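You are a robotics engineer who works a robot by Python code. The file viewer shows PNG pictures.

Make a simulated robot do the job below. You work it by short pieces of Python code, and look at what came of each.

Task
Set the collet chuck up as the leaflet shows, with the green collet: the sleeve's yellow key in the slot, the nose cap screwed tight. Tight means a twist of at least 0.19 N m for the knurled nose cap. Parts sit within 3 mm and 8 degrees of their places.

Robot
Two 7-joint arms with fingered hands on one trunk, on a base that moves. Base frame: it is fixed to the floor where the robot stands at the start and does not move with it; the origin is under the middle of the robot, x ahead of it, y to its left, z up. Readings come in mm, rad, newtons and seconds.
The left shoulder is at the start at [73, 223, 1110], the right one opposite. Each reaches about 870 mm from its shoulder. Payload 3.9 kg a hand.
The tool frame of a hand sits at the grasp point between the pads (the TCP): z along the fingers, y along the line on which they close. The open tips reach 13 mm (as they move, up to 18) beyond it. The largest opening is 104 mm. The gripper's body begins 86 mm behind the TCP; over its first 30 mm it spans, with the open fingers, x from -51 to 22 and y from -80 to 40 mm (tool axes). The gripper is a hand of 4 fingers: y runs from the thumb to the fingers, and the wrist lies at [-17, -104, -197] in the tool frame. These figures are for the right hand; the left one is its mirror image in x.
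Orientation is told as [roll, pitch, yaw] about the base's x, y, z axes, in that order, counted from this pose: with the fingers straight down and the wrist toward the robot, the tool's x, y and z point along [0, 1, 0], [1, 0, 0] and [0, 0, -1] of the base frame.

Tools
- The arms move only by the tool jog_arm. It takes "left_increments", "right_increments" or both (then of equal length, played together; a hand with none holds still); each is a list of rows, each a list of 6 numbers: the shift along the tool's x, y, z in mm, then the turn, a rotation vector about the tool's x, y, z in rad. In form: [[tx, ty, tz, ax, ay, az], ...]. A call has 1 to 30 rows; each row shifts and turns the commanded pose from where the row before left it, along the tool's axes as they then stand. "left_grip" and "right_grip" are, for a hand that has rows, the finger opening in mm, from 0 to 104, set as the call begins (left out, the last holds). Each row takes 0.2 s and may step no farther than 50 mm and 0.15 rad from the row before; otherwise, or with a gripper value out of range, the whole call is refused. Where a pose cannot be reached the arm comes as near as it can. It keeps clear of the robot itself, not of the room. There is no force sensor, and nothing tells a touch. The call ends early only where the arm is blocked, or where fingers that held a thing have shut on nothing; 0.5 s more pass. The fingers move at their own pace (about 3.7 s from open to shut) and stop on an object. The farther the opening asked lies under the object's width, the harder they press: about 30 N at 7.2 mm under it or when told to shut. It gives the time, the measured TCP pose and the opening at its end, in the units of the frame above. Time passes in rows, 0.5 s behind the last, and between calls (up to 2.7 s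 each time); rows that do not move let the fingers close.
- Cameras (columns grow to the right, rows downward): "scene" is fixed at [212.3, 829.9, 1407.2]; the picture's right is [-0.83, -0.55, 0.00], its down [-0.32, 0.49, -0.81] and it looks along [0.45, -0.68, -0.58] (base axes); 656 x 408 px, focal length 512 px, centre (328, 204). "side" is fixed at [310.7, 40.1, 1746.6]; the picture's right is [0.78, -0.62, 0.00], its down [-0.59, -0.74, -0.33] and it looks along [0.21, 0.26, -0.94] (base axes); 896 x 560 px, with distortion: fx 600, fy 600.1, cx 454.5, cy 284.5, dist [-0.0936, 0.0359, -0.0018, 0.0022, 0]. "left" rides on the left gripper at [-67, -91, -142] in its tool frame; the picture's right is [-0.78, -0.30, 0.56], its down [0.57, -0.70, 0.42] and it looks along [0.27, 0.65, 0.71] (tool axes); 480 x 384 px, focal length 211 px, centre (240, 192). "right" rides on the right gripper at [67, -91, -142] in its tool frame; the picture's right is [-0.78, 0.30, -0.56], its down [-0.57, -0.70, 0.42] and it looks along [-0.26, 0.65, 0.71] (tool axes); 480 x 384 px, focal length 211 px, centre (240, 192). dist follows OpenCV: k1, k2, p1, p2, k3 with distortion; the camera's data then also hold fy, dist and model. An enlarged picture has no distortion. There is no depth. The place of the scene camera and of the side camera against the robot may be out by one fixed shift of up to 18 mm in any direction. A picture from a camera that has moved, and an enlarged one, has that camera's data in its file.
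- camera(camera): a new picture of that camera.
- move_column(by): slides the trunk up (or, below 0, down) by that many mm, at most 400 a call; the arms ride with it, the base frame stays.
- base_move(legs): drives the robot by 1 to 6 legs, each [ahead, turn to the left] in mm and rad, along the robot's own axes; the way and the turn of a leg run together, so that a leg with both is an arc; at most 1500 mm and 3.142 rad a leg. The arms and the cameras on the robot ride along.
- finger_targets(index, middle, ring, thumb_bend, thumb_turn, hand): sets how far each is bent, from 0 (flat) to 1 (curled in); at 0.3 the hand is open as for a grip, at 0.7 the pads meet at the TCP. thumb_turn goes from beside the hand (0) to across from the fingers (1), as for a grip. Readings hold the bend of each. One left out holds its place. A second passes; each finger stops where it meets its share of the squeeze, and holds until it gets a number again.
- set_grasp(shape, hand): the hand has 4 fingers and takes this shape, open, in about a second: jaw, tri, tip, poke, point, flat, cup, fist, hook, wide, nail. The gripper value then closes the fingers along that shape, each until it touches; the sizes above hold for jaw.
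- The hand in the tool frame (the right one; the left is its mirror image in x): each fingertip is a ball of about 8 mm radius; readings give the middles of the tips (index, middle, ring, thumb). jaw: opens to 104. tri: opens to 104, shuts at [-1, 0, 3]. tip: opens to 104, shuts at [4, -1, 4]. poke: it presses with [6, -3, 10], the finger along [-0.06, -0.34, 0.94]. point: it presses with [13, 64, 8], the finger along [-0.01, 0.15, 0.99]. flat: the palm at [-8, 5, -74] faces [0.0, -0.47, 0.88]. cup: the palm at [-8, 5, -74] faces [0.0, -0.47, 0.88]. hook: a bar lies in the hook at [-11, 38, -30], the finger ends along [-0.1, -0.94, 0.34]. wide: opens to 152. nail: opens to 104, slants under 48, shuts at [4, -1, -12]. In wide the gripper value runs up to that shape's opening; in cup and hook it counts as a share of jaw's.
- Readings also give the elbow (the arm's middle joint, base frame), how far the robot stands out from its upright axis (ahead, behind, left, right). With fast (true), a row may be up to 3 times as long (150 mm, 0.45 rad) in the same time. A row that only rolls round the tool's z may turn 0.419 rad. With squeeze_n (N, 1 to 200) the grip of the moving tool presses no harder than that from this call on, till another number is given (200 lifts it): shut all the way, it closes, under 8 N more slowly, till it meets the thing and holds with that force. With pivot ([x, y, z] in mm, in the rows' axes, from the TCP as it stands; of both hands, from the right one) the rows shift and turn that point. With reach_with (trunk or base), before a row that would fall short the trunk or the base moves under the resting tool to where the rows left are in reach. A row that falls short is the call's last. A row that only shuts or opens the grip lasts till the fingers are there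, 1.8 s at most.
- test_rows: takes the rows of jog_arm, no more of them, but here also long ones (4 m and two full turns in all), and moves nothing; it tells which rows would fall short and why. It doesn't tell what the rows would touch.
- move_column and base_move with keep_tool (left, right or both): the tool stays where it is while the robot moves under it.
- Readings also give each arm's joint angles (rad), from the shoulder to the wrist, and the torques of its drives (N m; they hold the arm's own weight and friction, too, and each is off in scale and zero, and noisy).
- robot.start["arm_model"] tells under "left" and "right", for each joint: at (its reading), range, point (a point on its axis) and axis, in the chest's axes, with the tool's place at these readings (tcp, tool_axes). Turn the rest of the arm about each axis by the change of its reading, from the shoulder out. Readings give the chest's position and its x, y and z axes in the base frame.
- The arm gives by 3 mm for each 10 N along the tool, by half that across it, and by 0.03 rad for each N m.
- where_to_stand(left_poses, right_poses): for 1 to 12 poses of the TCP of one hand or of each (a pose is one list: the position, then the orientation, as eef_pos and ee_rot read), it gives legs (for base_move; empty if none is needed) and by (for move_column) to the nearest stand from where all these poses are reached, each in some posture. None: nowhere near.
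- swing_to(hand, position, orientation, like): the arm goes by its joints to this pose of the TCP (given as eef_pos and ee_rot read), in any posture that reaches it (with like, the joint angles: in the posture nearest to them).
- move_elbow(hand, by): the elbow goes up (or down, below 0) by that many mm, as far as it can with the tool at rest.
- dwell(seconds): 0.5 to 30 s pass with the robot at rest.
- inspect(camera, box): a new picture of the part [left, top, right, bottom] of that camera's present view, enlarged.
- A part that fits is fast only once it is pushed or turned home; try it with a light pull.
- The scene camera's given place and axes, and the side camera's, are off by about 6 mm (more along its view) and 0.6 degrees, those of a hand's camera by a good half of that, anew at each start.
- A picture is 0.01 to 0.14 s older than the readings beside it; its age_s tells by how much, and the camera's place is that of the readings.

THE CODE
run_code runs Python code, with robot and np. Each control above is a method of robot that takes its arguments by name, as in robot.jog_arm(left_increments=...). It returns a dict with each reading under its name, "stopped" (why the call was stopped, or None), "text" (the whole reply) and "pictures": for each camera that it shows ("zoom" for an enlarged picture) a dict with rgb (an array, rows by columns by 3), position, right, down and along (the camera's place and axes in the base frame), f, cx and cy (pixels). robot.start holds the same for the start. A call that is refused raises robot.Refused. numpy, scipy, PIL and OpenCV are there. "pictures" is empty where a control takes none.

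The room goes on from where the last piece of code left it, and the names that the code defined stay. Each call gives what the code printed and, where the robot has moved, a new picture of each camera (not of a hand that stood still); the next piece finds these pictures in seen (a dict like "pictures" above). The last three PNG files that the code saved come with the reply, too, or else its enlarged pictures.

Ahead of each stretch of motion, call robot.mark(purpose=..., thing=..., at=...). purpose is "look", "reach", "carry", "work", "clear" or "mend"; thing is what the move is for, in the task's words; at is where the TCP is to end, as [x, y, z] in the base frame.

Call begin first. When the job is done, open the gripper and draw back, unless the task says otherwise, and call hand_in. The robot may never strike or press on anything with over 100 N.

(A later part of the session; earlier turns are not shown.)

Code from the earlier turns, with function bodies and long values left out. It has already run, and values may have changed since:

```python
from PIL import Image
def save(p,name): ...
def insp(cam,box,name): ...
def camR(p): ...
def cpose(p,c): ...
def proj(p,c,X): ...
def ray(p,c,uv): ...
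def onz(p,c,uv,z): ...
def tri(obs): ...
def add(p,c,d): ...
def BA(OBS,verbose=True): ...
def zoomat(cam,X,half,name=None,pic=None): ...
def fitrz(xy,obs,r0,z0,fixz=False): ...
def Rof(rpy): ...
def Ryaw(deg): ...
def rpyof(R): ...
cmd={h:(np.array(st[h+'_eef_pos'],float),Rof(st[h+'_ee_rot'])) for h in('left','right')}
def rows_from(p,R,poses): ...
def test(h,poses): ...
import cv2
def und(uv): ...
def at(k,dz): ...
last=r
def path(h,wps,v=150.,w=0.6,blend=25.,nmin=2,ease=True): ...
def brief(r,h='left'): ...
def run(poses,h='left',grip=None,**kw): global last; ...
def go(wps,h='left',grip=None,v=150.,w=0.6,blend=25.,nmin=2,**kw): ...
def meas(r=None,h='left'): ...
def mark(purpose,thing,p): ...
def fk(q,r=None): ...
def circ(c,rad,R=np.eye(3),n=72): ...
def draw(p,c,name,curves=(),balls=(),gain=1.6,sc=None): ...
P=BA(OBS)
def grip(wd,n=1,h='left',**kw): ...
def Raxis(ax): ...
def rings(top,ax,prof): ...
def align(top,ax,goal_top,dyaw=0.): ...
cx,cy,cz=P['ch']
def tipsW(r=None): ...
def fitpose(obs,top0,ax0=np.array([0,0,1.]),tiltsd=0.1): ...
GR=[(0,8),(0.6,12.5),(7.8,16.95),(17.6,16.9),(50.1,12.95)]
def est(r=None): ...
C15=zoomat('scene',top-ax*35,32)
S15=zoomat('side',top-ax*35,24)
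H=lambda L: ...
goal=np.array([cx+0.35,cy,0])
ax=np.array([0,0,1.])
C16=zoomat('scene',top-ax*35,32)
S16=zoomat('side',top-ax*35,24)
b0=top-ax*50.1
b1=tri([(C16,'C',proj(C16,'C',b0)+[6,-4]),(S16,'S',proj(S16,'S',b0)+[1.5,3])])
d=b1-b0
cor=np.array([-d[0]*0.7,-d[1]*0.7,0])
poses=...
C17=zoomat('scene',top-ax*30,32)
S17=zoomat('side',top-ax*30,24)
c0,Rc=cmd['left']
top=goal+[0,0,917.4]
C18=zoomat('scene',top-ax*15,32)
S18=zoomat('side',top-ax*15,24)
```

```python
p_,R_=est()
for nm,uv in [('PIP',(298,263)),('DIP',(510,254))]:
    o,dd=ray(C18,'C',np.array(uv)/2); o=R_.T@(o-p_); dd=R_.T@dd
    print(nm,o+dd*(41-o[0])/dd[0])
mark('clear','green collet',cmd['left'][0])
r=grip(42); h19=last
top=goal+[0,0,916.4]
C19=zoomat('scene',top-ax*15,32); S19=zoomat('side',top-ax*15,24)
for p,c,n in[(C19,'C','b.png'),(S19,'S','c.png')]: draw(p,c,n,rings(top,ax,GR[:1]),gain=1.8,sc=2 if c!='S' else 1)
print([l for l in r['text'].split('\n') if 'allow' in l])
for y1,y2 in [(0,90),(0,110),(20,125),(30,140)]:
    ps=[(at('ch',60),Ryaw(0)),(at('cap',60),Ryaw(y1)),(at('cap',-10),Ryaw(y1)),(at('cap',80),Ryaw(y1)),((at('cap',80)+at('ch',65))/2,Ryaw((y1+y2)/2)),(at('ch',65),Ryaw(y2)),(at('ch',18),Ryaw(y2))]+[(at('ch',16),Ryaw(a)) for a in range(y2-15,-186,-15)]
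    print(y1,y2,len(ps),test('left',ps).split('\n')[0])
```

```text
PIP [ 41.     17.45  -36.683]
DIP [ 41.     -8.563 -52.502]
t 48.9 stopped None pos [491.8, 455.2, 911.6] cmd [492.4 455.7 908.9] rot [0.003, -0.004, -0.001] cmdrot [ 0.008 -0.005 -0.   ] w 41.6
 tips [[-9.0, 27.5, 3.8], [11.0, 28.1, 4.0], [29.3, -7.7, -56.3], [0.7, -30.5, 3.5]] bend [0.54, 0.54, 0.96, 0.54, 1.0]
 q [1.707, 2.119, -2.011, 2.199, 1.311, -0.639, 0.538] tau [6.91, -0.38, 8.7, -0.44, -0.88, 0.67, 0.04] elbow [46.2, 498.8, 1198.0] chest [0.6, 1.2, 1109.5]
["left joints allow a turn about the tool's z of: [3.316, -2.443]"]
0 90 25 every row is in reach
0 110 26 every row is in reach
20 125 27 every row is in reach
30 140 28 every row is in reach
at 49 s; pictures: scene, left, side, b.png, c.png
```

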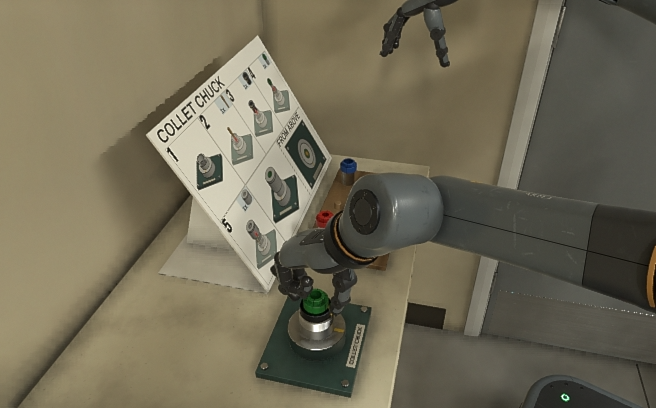

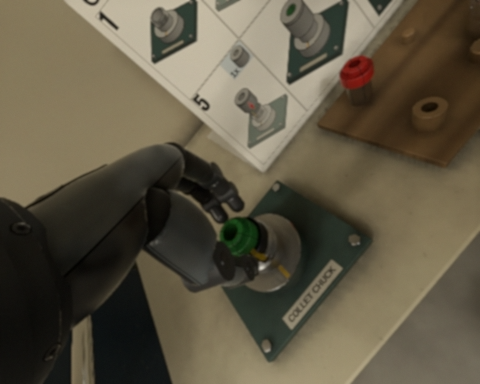

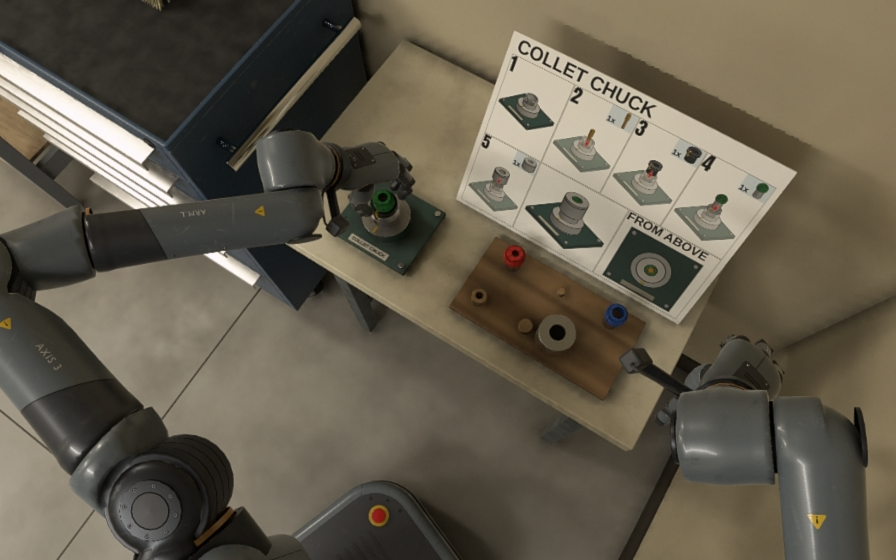

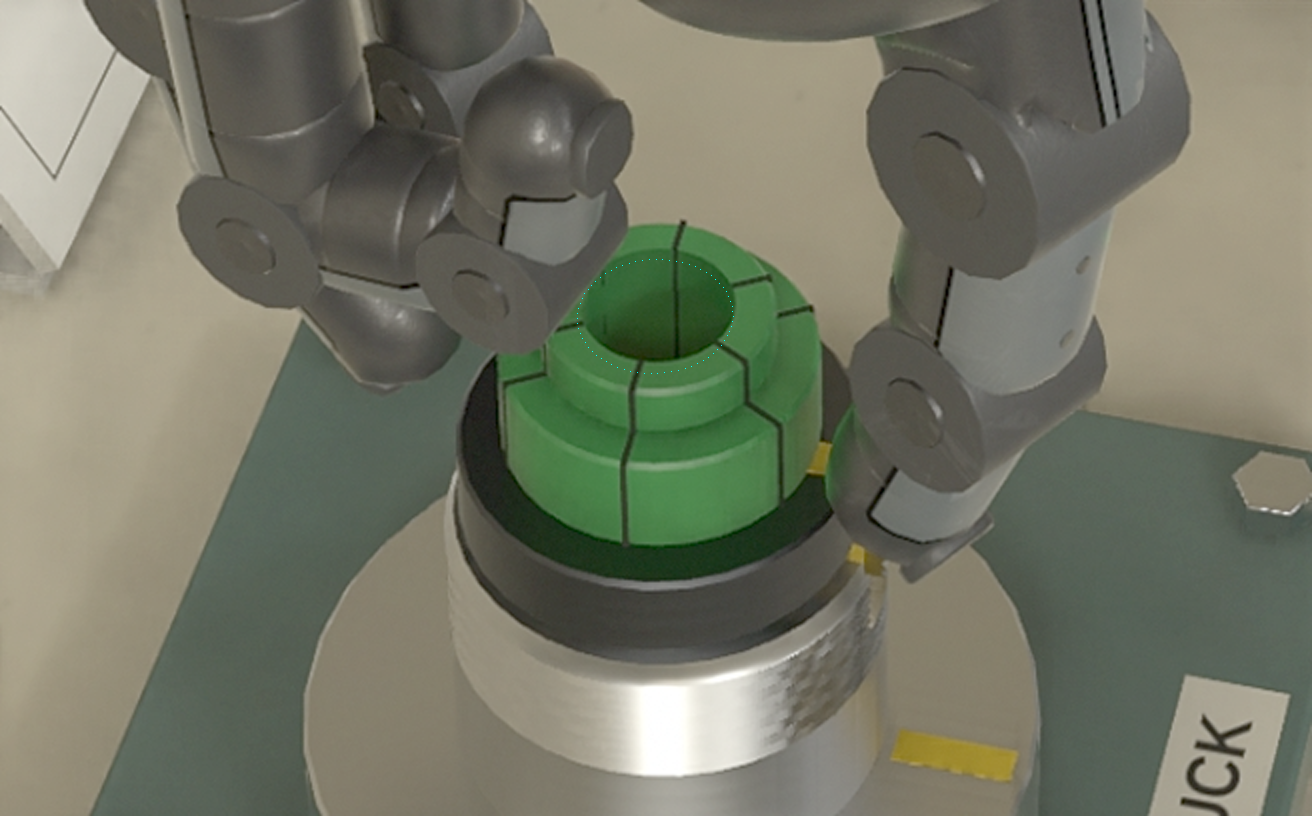

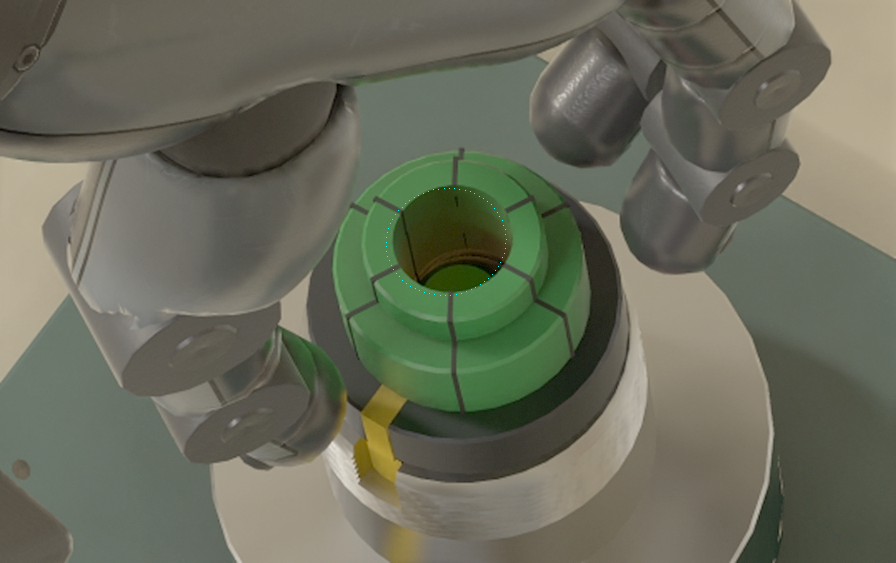

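```python
gt=tri([(S19,'S',(452.5,239.5)),(C19,'C',H([(658,305)])[0])]); print('collet top',gt,gt-P['ch'])
gC=P['cap']-Ryaw(0)@np.array([0.7,1.8,0]); gC[2]=860.8
mark('reach','nose cap',gC)
cmd['left']=(est()[0]+[0.5,0.8,-0.5],cmd['left'][1]); c0,Rc=cmd['left']
poses=path('left',[(c0+[0,0,42],Ryaw(0)),(gC+[-5,20,76],Ryaw(0)),(gC+[0,0,38],Ryaw(0))],v=160,blend=22)
t=test('left',poses); print(len(poses),t)
if t.startswith('every'):
    r=run(poses,grip=72); h20=last; print(est()[0],gC)
    X=at('cap',5)
    L20=zoomat('left',X,70); C20=zoomat('scene',X,34); S20=zoomat('side',X,36); R20=zoomat('right',X,55)
    for p,c,n in[(L20,'L','a.png'),(C20,'C','b.png'),(S20,'S','c.png')]:
        draw(p,c,n,[circ(P['cap'],12.65),circ(at('cap',-0.4),28.5)],tipsW()[[0,1,3]])
```

```text
collet top [495.724 458.027 917.128] [ 0.796 -0.829 27.9  ]
15 every row is in reach
left fingertips at the last pose, as now bent (base frame): [[601.0, 125.0, 895.0], [601.0, 145.0, 895.0], [566.0, 164.0, 955.0], [543.0, 135.0, 896.0]]
t 52.3 stopped None pos [573.2, 132.7, 899.1] cmd [575.6 133.5 898.8] rot [-0.001, 0.004, -0.002] cmdrot [0. 0. 0.] w 70.5
 tips [[-10.7, 43.8, 3.4], [10.9, 43.6, 4.8], [29.4, -7.3, -54.6], [0.3, -44.7, 1.8]] bend [0.42, 0.43, 0.95, 0.43, 0.99]
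 q [1.726, 1.26, -1.888, 2.196, 0.899, -0.96, 1.59] tau [13.8, 3.22, 8.49, -0.81, -1.14, 0.12, 0.09] elbow [279.1, 423.3, 1217.7] chest [0.7, 1.0, 1109.3]
[572.94  133.181 898.969] [575.594 133.49  860.8  ]
at 52 s; pictures: scene, left, side, a.png, b.png, c.png
```

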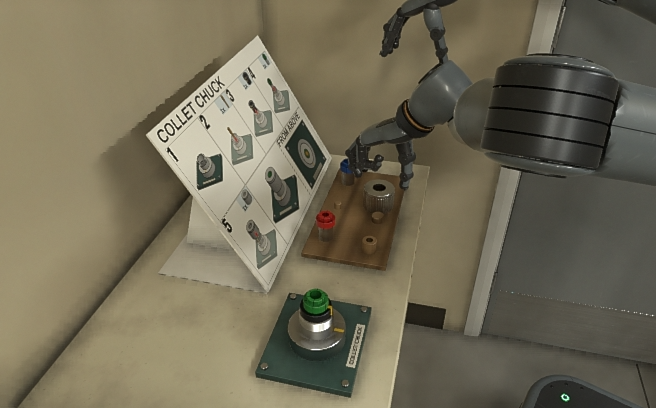

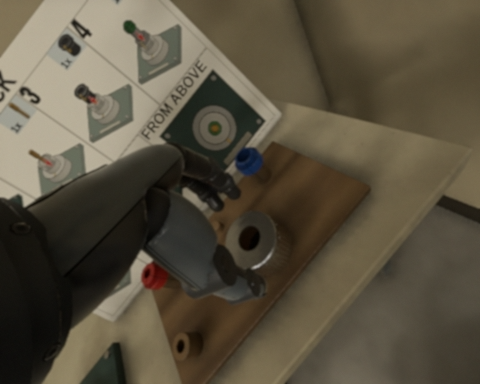

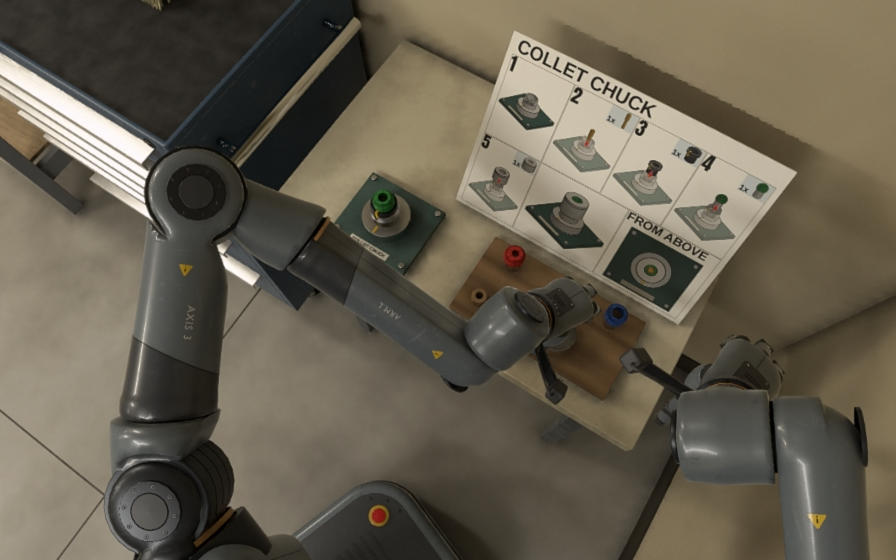

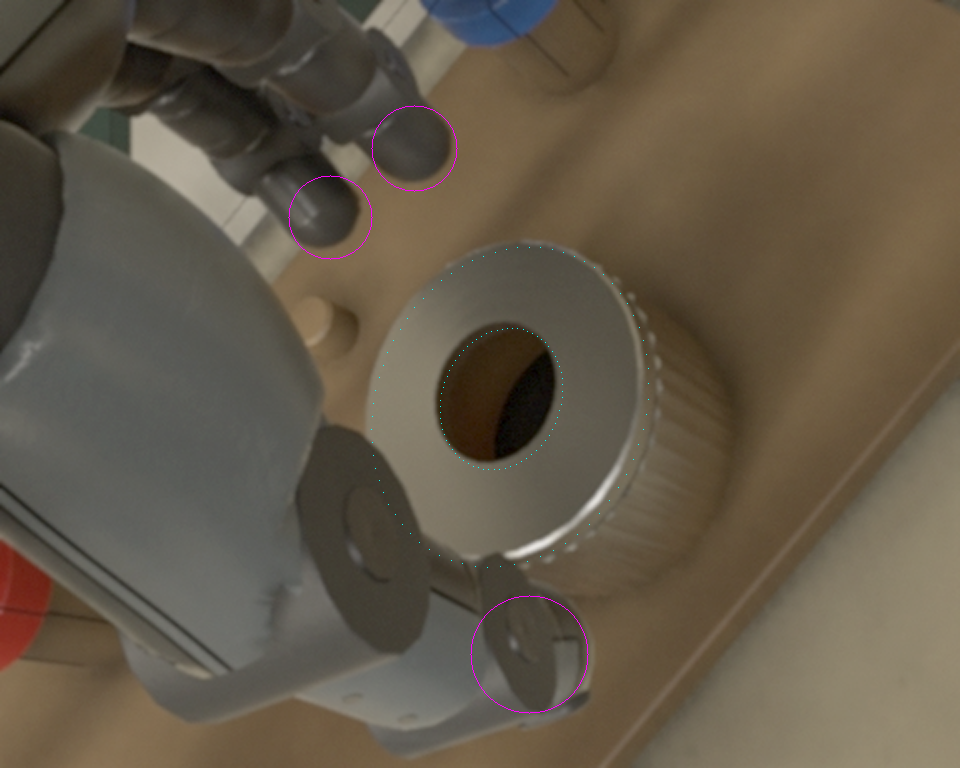

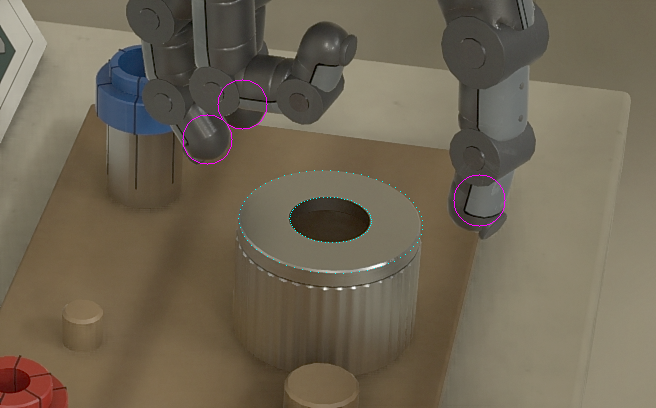

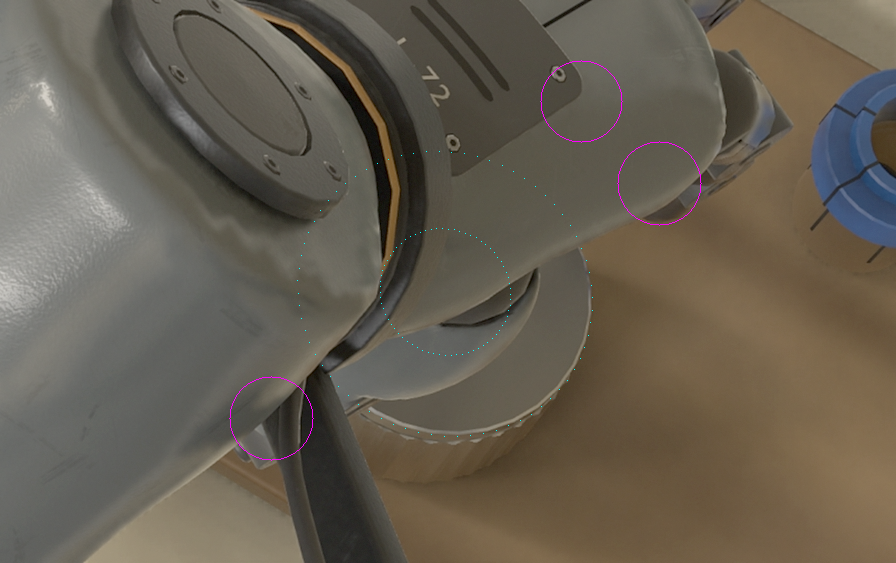

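```python
cmd['left']=(est()[0]+[0.3,-0.3,0],cmd['left'][1])
r=go([(gC+[0,0,26],Ryaw(0)),(gC,Ryaw(0))],v=60,blend=8); print(est()[0]-gC)
if np.abs(est()[0]-gC).max()<2.2:
    r=grip(42,squeeze_n=15)
h21=last
X=at('cap',-12)
L21=zoomat('left',X,70); C21=zoomat('scene',X,34); S21=zoomat('side',X,36); R21=zoomat('right',X,55)
for p,c,n in[(L21,'L','a.png'),(C21,'C','b.png'),(R21,'R','c.png')]:
    draw(p,c,n,[circ(P['cap'],12.65),circ(at('cap',-0.4),28.5)],tipsW()[[0,1,3]])
```

```text
t 53.9 stopped None pos [575.2, 133.2, 861.5] cmd [575.6 133.5 860.8] rot [-0.002, 0.002, -0.004] cmdrot [0. 0. 0.] w 70.5
 tips [[-10.7, 43.8, 3.4], [10.9, 43.6, 4.8], [29.4, -7.3, -54.6], [0.3, -44.7, 1.8]] bend [0.42, 0.43, 0.95, 0.43, 0.99]
 q [1.663, 1.213, -1.932, 2.157, 0.787, -0.922, 1.66] tau [14.37, 3.52, 8.39, -0.26, -0.96, 0.03, 0.0] elbow [286.8, 414.8, 1200.6] chest [-0.8, 0.1, 1108.0]
[-1.142  0.137  0.519]
t 55.2 stopped None pos [575.5, 133.3, 861.5] cmd [575.6 133.5 860.8] rot [-0.002, 0.002, -0.002] cmdrot [0. 0. 0.] w 50.4
 tips [[-9.9, 34.0, 3.5], [11.0, 33.3, 3.7], [29.6, -6.4, -61.2], [-0.1, -33.4, 3.8]] bend [0.5, 0.5, 0.99, 0.51, 1.0]
 q [1.663, 1.213, -1.93, 2.157, 0.787, -0.922, 1.66] tau [14.75, 3.22, 8.13, -0.43, -1.0, 0.01, 0.03] elbow [286.8, 414.8, 1200.6] chest [-0.7, -0.0, 1108.0]
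at 55 s; pictures: scene, left, side, a.png, b.png, c.png
```

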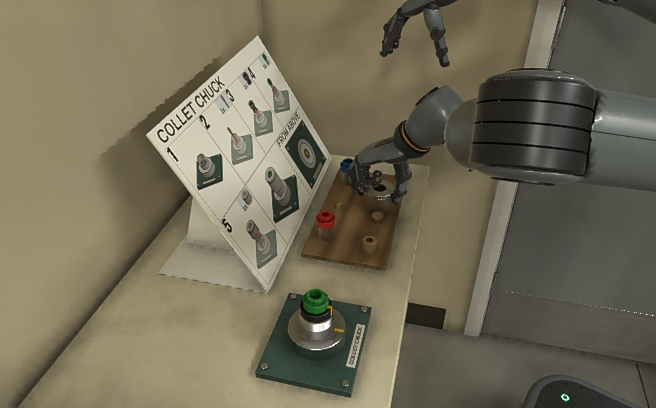

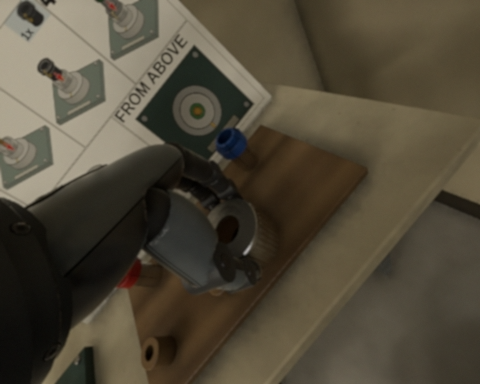

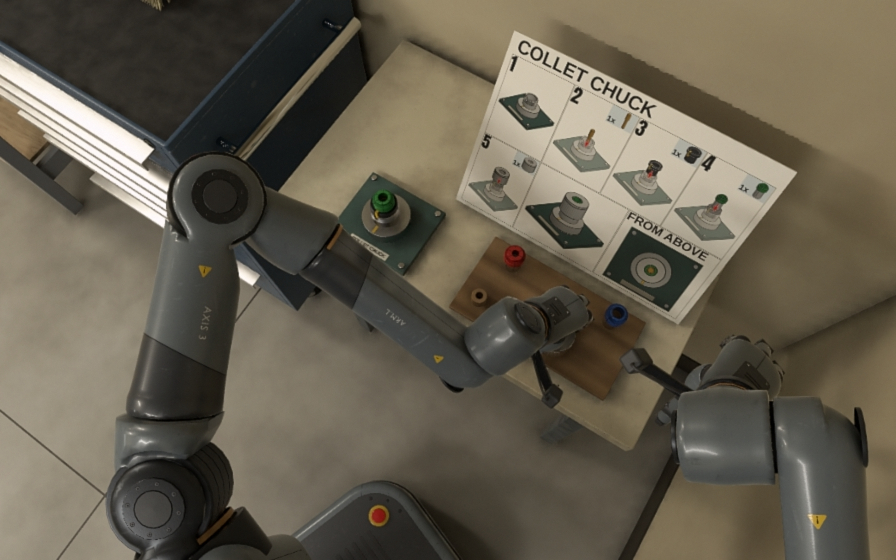

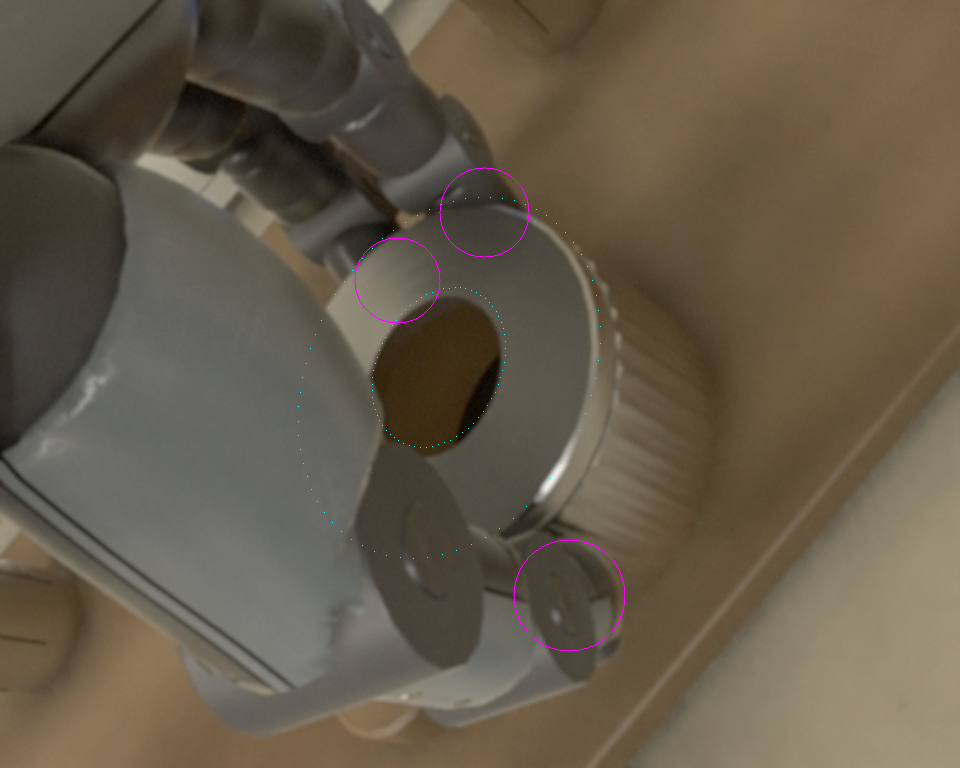

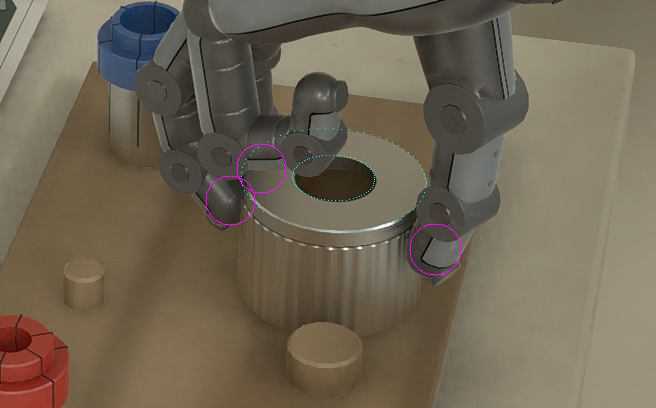

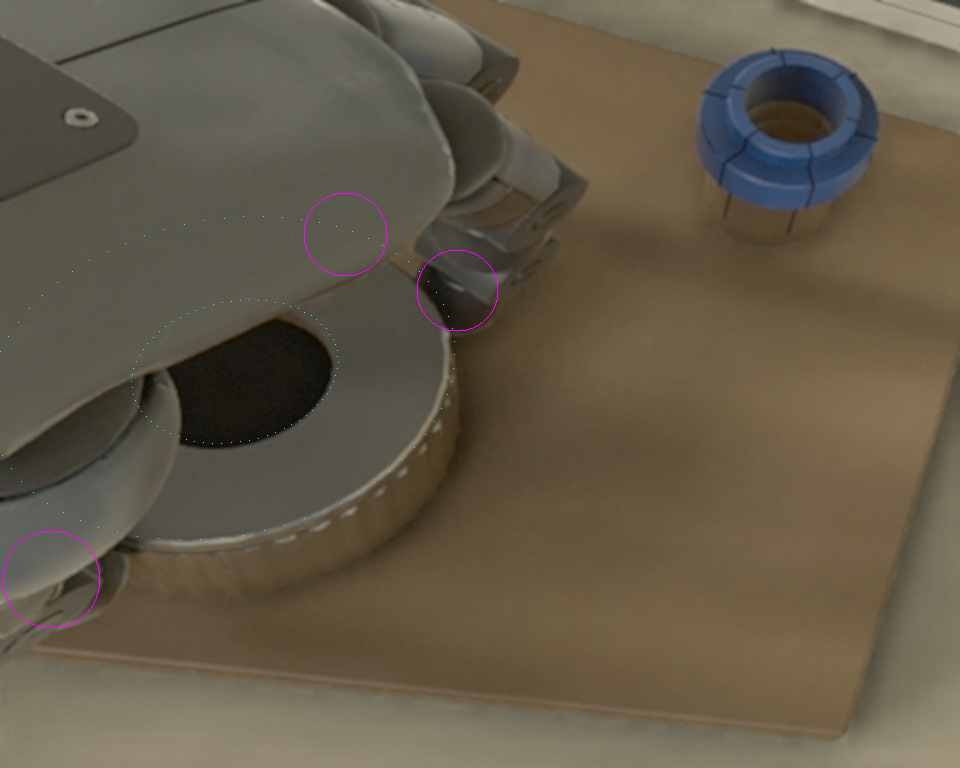

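```python
capT=np.array([0.6,2.2,-11.6])
cmd['left']=(est()[0],cmd['left'][1]); c0,Rc=cmd['left']
Y2=135
tgt=np.array([cx,cy,965.])-Ryaw(Y2)@capT
poses=path('left',[(c0+[0,0,45],Ryaw(0)),(c0+[-25,100,96],Ryaw(32)),(tgt+[5,-20,6],Ryaw(Y2-5)),(tgt,Ryaw(Y2))],v=125,w=0.72,blend=20)
t=test('left',poses[:30]); print(len(poses),t)
if t.startswith('every'):
    mark('carry','nose cap',tgt-[0,0,45])
    r=run(poses); h22=last; print(est()[0],[l for l in r['text'].split('\n') if 'allow' in l])
    top=np.array([cx,cy,965.]); CAP=[(0,12.65),(0.4,28.5),(38,29.25)]
    L22=zoomat('left',top-ax*50,80); C22=zoomat('scene',top-ax*35,40); S22=zoomat('side',top-ax*35,30)
    for p,c,n in[(L22,'L','a.png'),(C22,'C','b.png'),(S22,'S','c.png')]: draw(p,c,n,rings(top,ax,CAP)+[circ(at('ch',-32.4),39.75)],gain=1.8,sc=2 if c!='S' else 1)
```

```text
21 every row is in reach
left fingertips at the last pose, as now bent (base frame): [[482.0, 489.0, 948.0], [467.0, 475.0, 948.0], [482.0, 433.0, 1013.0], [522.0, 436.0, 949.0]]
t 60.0 stopped None pos [498.8, 460.7, 952.4] cmd [496.9 457.7 953.4] rot [0.0, -0.003, 2.356] cmdrot [0.    0.    2.356] w 49.8
 tips [[-9.9, 34.0, 3.5], [11.0, 33.3, 3.7], [29.5, -4.6, -63.7], [-0.4, -33.4, 2.7]] bend [0.5, 0.5, 1.0, 0.51, 1.0]
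 q [1.78, 1.48, -1.892, 1.752, 1.707, -1.902, 2.848] tau [15.5, 1.46, 8.28, -1.84, -1.35, -0.82, 0.1] elbow [224.8, 458.5, 1228.5] chest [-0.5, 0.3, 1108.3]
[498.175 460.295 952.618] ["left joints allow a turn about the tool's z of: [5.585, -0.175]"]
at 60 s; pictures: scene, left, side, a.png, b.png, c.png
```

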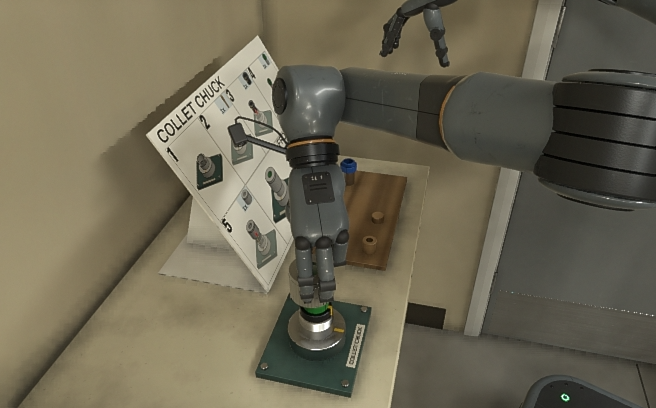

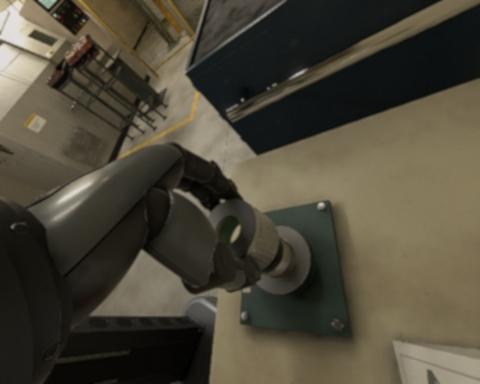

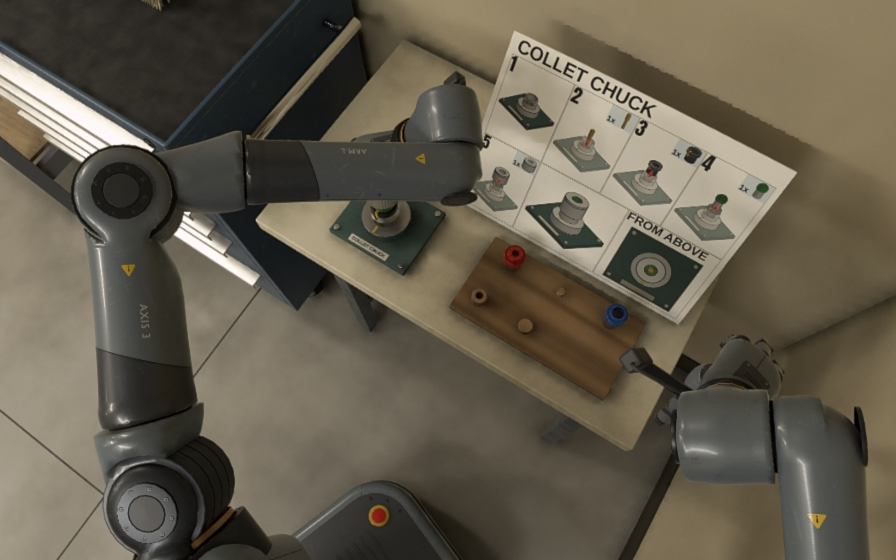

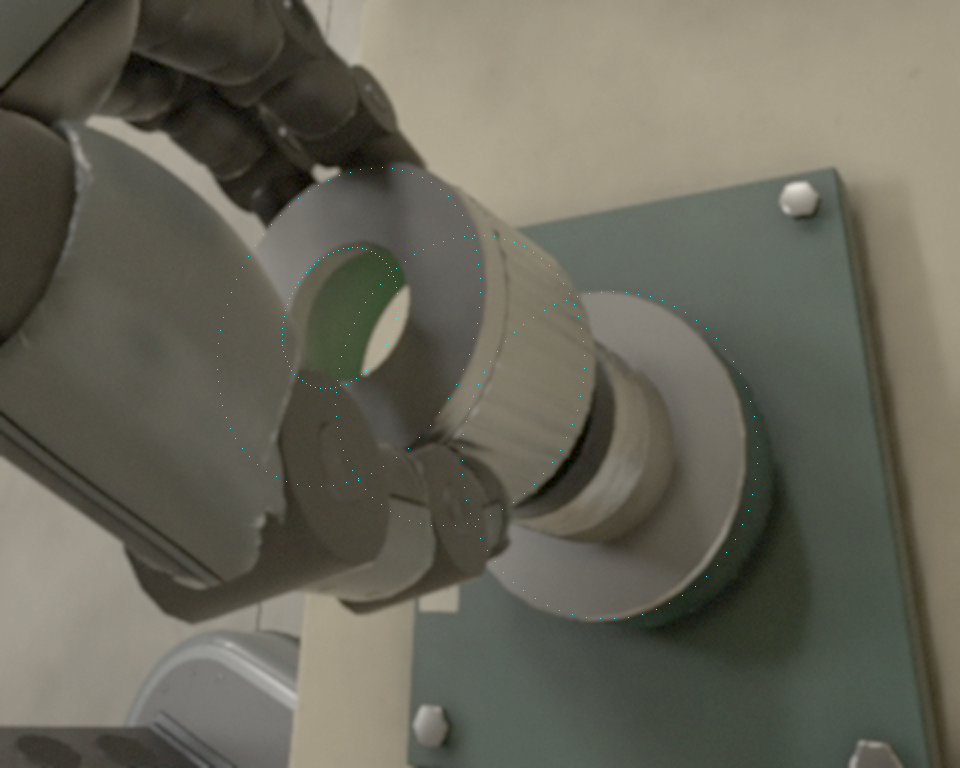

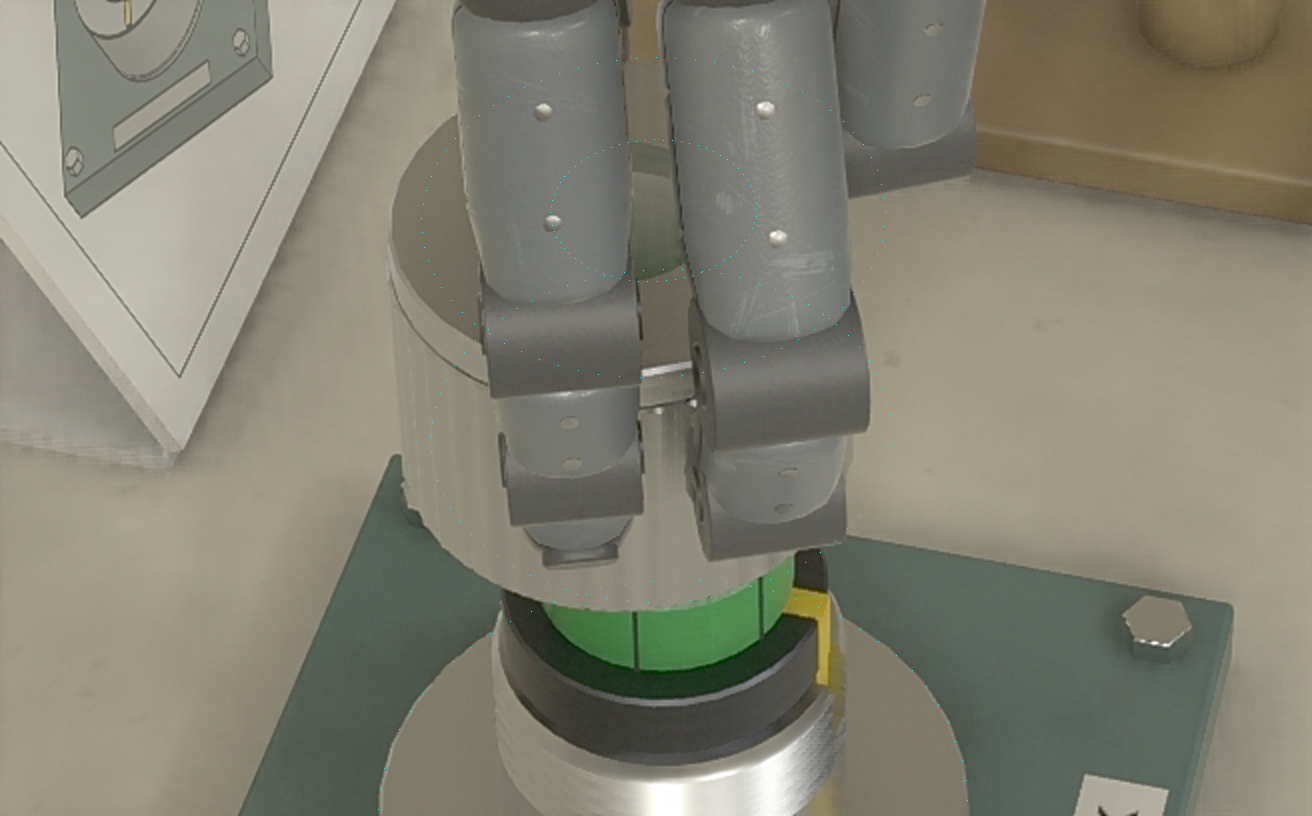

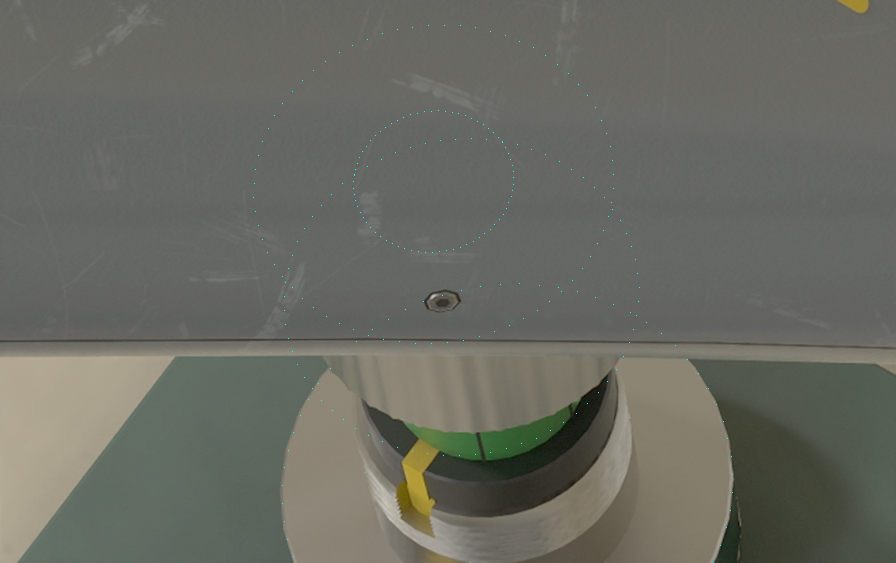

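```python
top,ax=fitpose([(C22,'C',0.4,28.5,H([(388,225),(455,117),(650,59),(412,160)])),(C22,'C',0,12.65,H([(650,142),(660,276)])),
 (C22,'C',38,29.25,H([(630,611),(500,585),(430,533),(770,578),(402,462)])),
 (S22,'S',38,29.25,[(475,432),(365,402),(325,358),(585,392),(615,360),(420,425),(530,421)])],top,tiltsd=0.01)
gxy=np.array([cx+0.4,cy-0.3,0])
r=go([align(top,ax,gxy+[0,0,957]),align(top,ax,gxy+[0,0,941.5])],v=26,blend=4); h23=last; print(est()[0])
top=gxy+[0,0,941.5]; ax=np.array([0,0,1.])
L23=zoomat('left',top-ax*40,70); C23=zoomat('scene',top-ax*35,36); S23=zoomat('side',top-ax*40,26)
for p,c,n in[(L23,'L','a.png'),(C23,'C','b.png'),(S23,'S','c.png')]: draw(p,c,n,rings(top,ax,CAP),gain=1.8,sc=2 if c!='S' else 1)
```

```text
res [-0.6 -3.   1.4 -2.4  2.5 -2.8  2.4  1.2 -0.2  5.6 -4.4 -0.1 -1.3 -4.7  0.4 -1.3 -2.1 -0.3 -2.6  0.1]
sd [0.178 0.182 0.135 0.006 0.007]
top [498.236 461.441 964.357] rel [ 3.307  2.586 75.129] axis [-0.026  0.001  1.   ] tilt deg 1.4793984587887408
t 62.4 stopped None pos [494.4, 458.3, 931.0] cmd [493.7 454.9 930.6] rot [0.018, -0.022, 2.353] cmdrot [ 0.017 -0.019  2.356] w 48.9
 tips [[-9.9, 34.0, 3.5], [11.0, 33.3, 3.7], [29.6, -3.8, -63.9], [0.9, -34.6, 2.4]] bend [0.5, 0.5, 1.0, 0.51, 1.0]
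 q [1.74, 1.456, -1.897, 1.751, 1.709, -1.88, 2.862] tau [15.23, 2.28, 8.37, -2.12, -1.2, -0.92, 0.12] elbow [234.4, 454.2, 1222.0] chest [-0.5, 0.5, 1108.3]
[495.074 456.515 931.192]
at 62 s; pictures: scene, left, side, a.png, b.png, c.png
```

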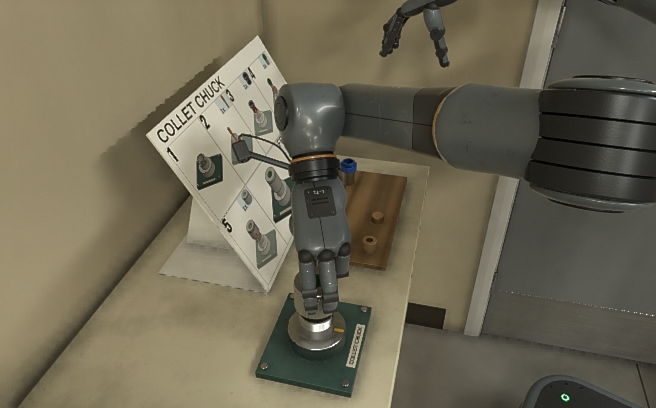

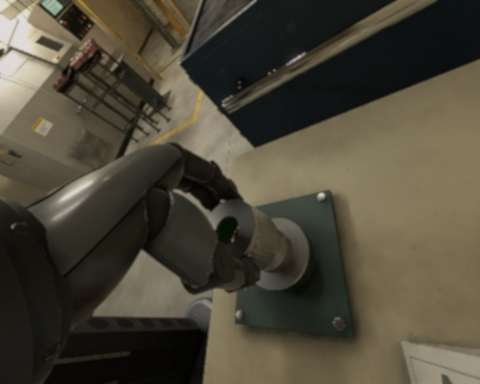

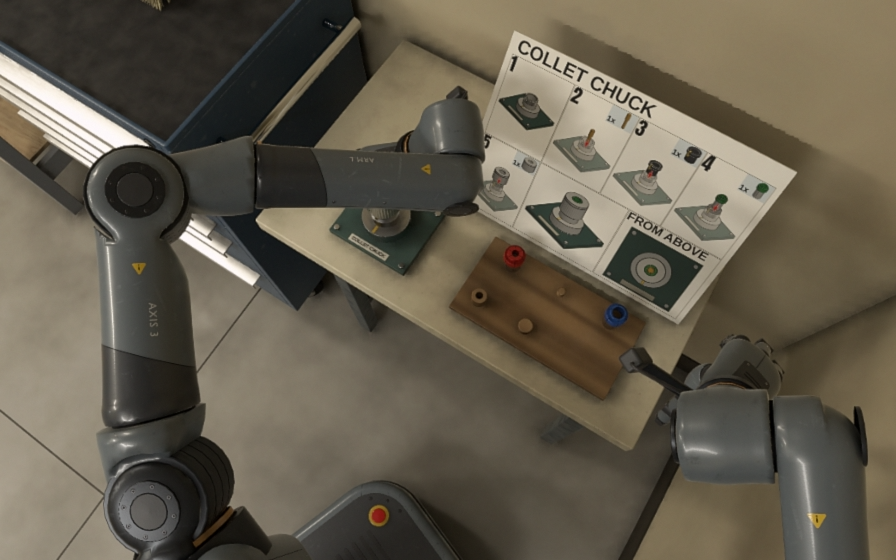

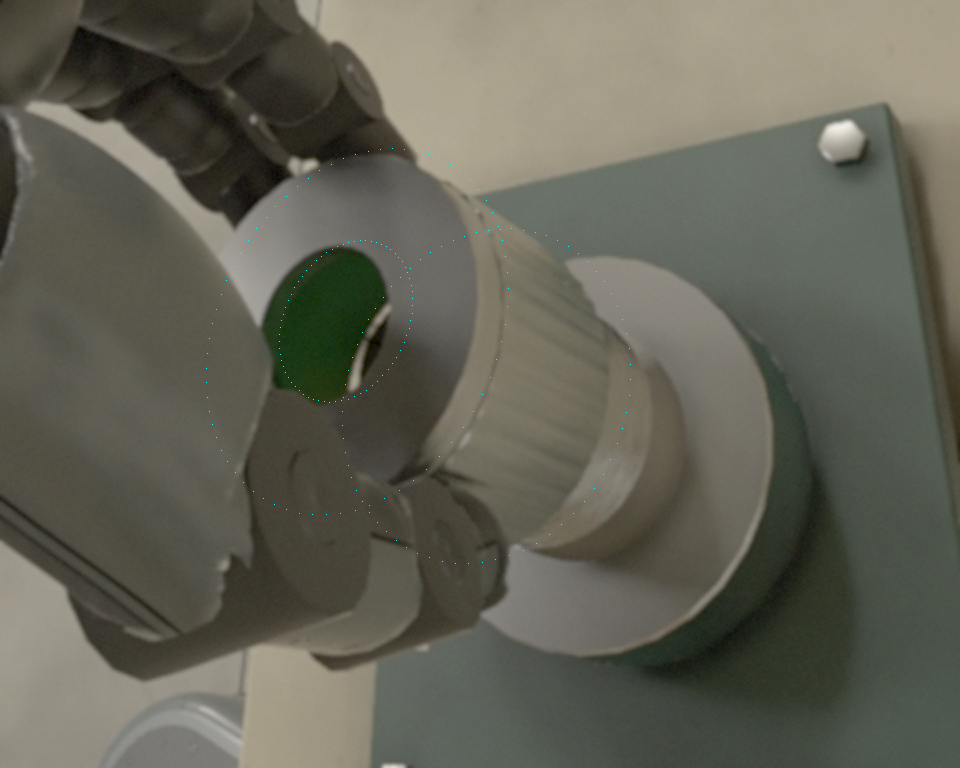

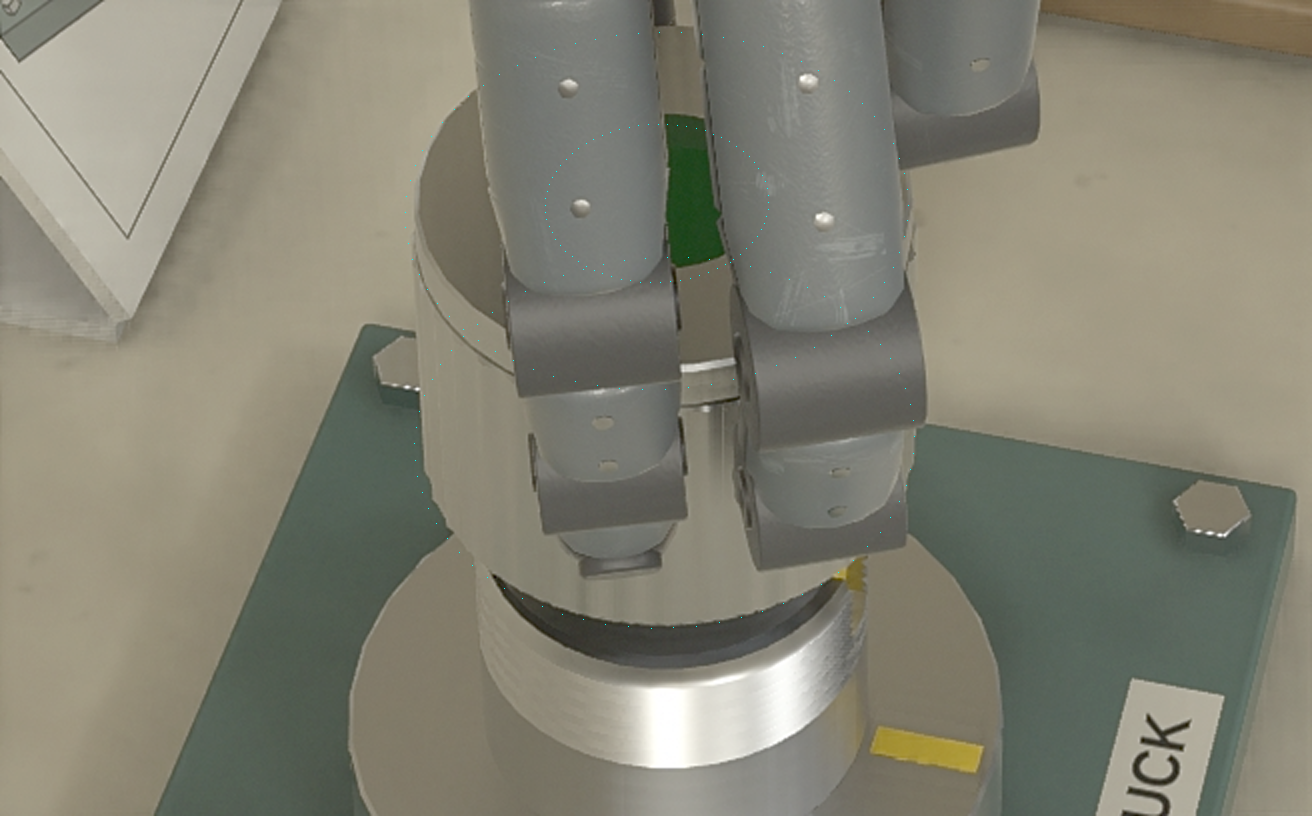

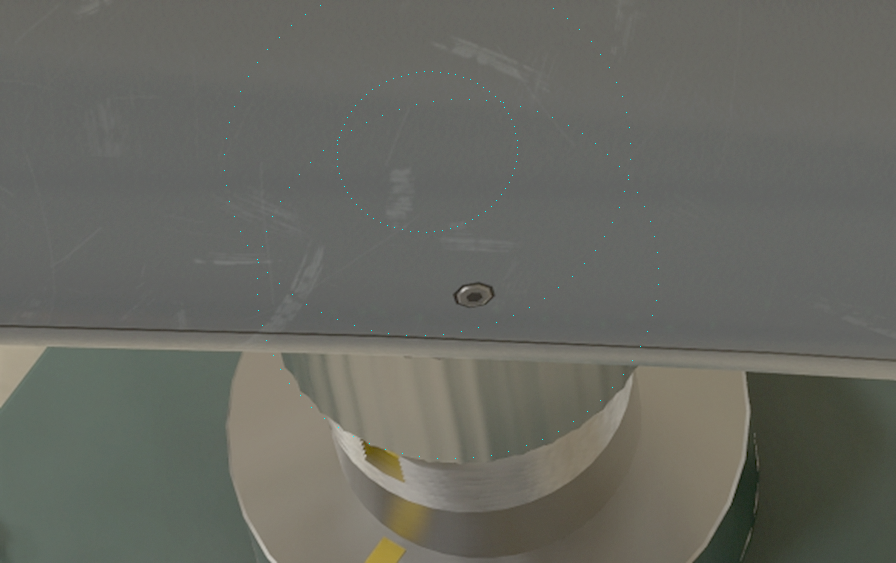

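```python
def same(p,q):
    s=q['f']/p['f']; M=np.array([[s,0,q['cx']-s*p['cx']],[0,s,q['cy']-s*p['cy']]]); return cv2.warpAffine(p['rgb'],M,q['rgb'].shape[1::-1],flags=cv2.INTER_CUBIC)
A=same(L21,L23); B=L23['rgb']; A2=same(L22,L23)
def up(x,g=1.8): return cv2.resize((255*(x/255.)**(1/g)).astype(np.uint8),None,fx=2,fy=2,interpolation=cv2.INTER_CUBIC)
e=cv2.Canny(cv2.GaussianBlur(up(A),(0,0),2),12,30)
im=up(B); im[e>0]=(255,0,0); Image.fromarray(im).save('a.png')
im=up(A2); im[e>0]=(255,0,0); Image.fromarray(im).save('b.png')
draw(C21,'C','c.png',rings(P['cap'],ax,[(0,12.65),(0.4,28.5),(40,29.25)]),gain=2,sc=2)
```

```text
at 62 s; pictures: a.png, b.png, c.png
```

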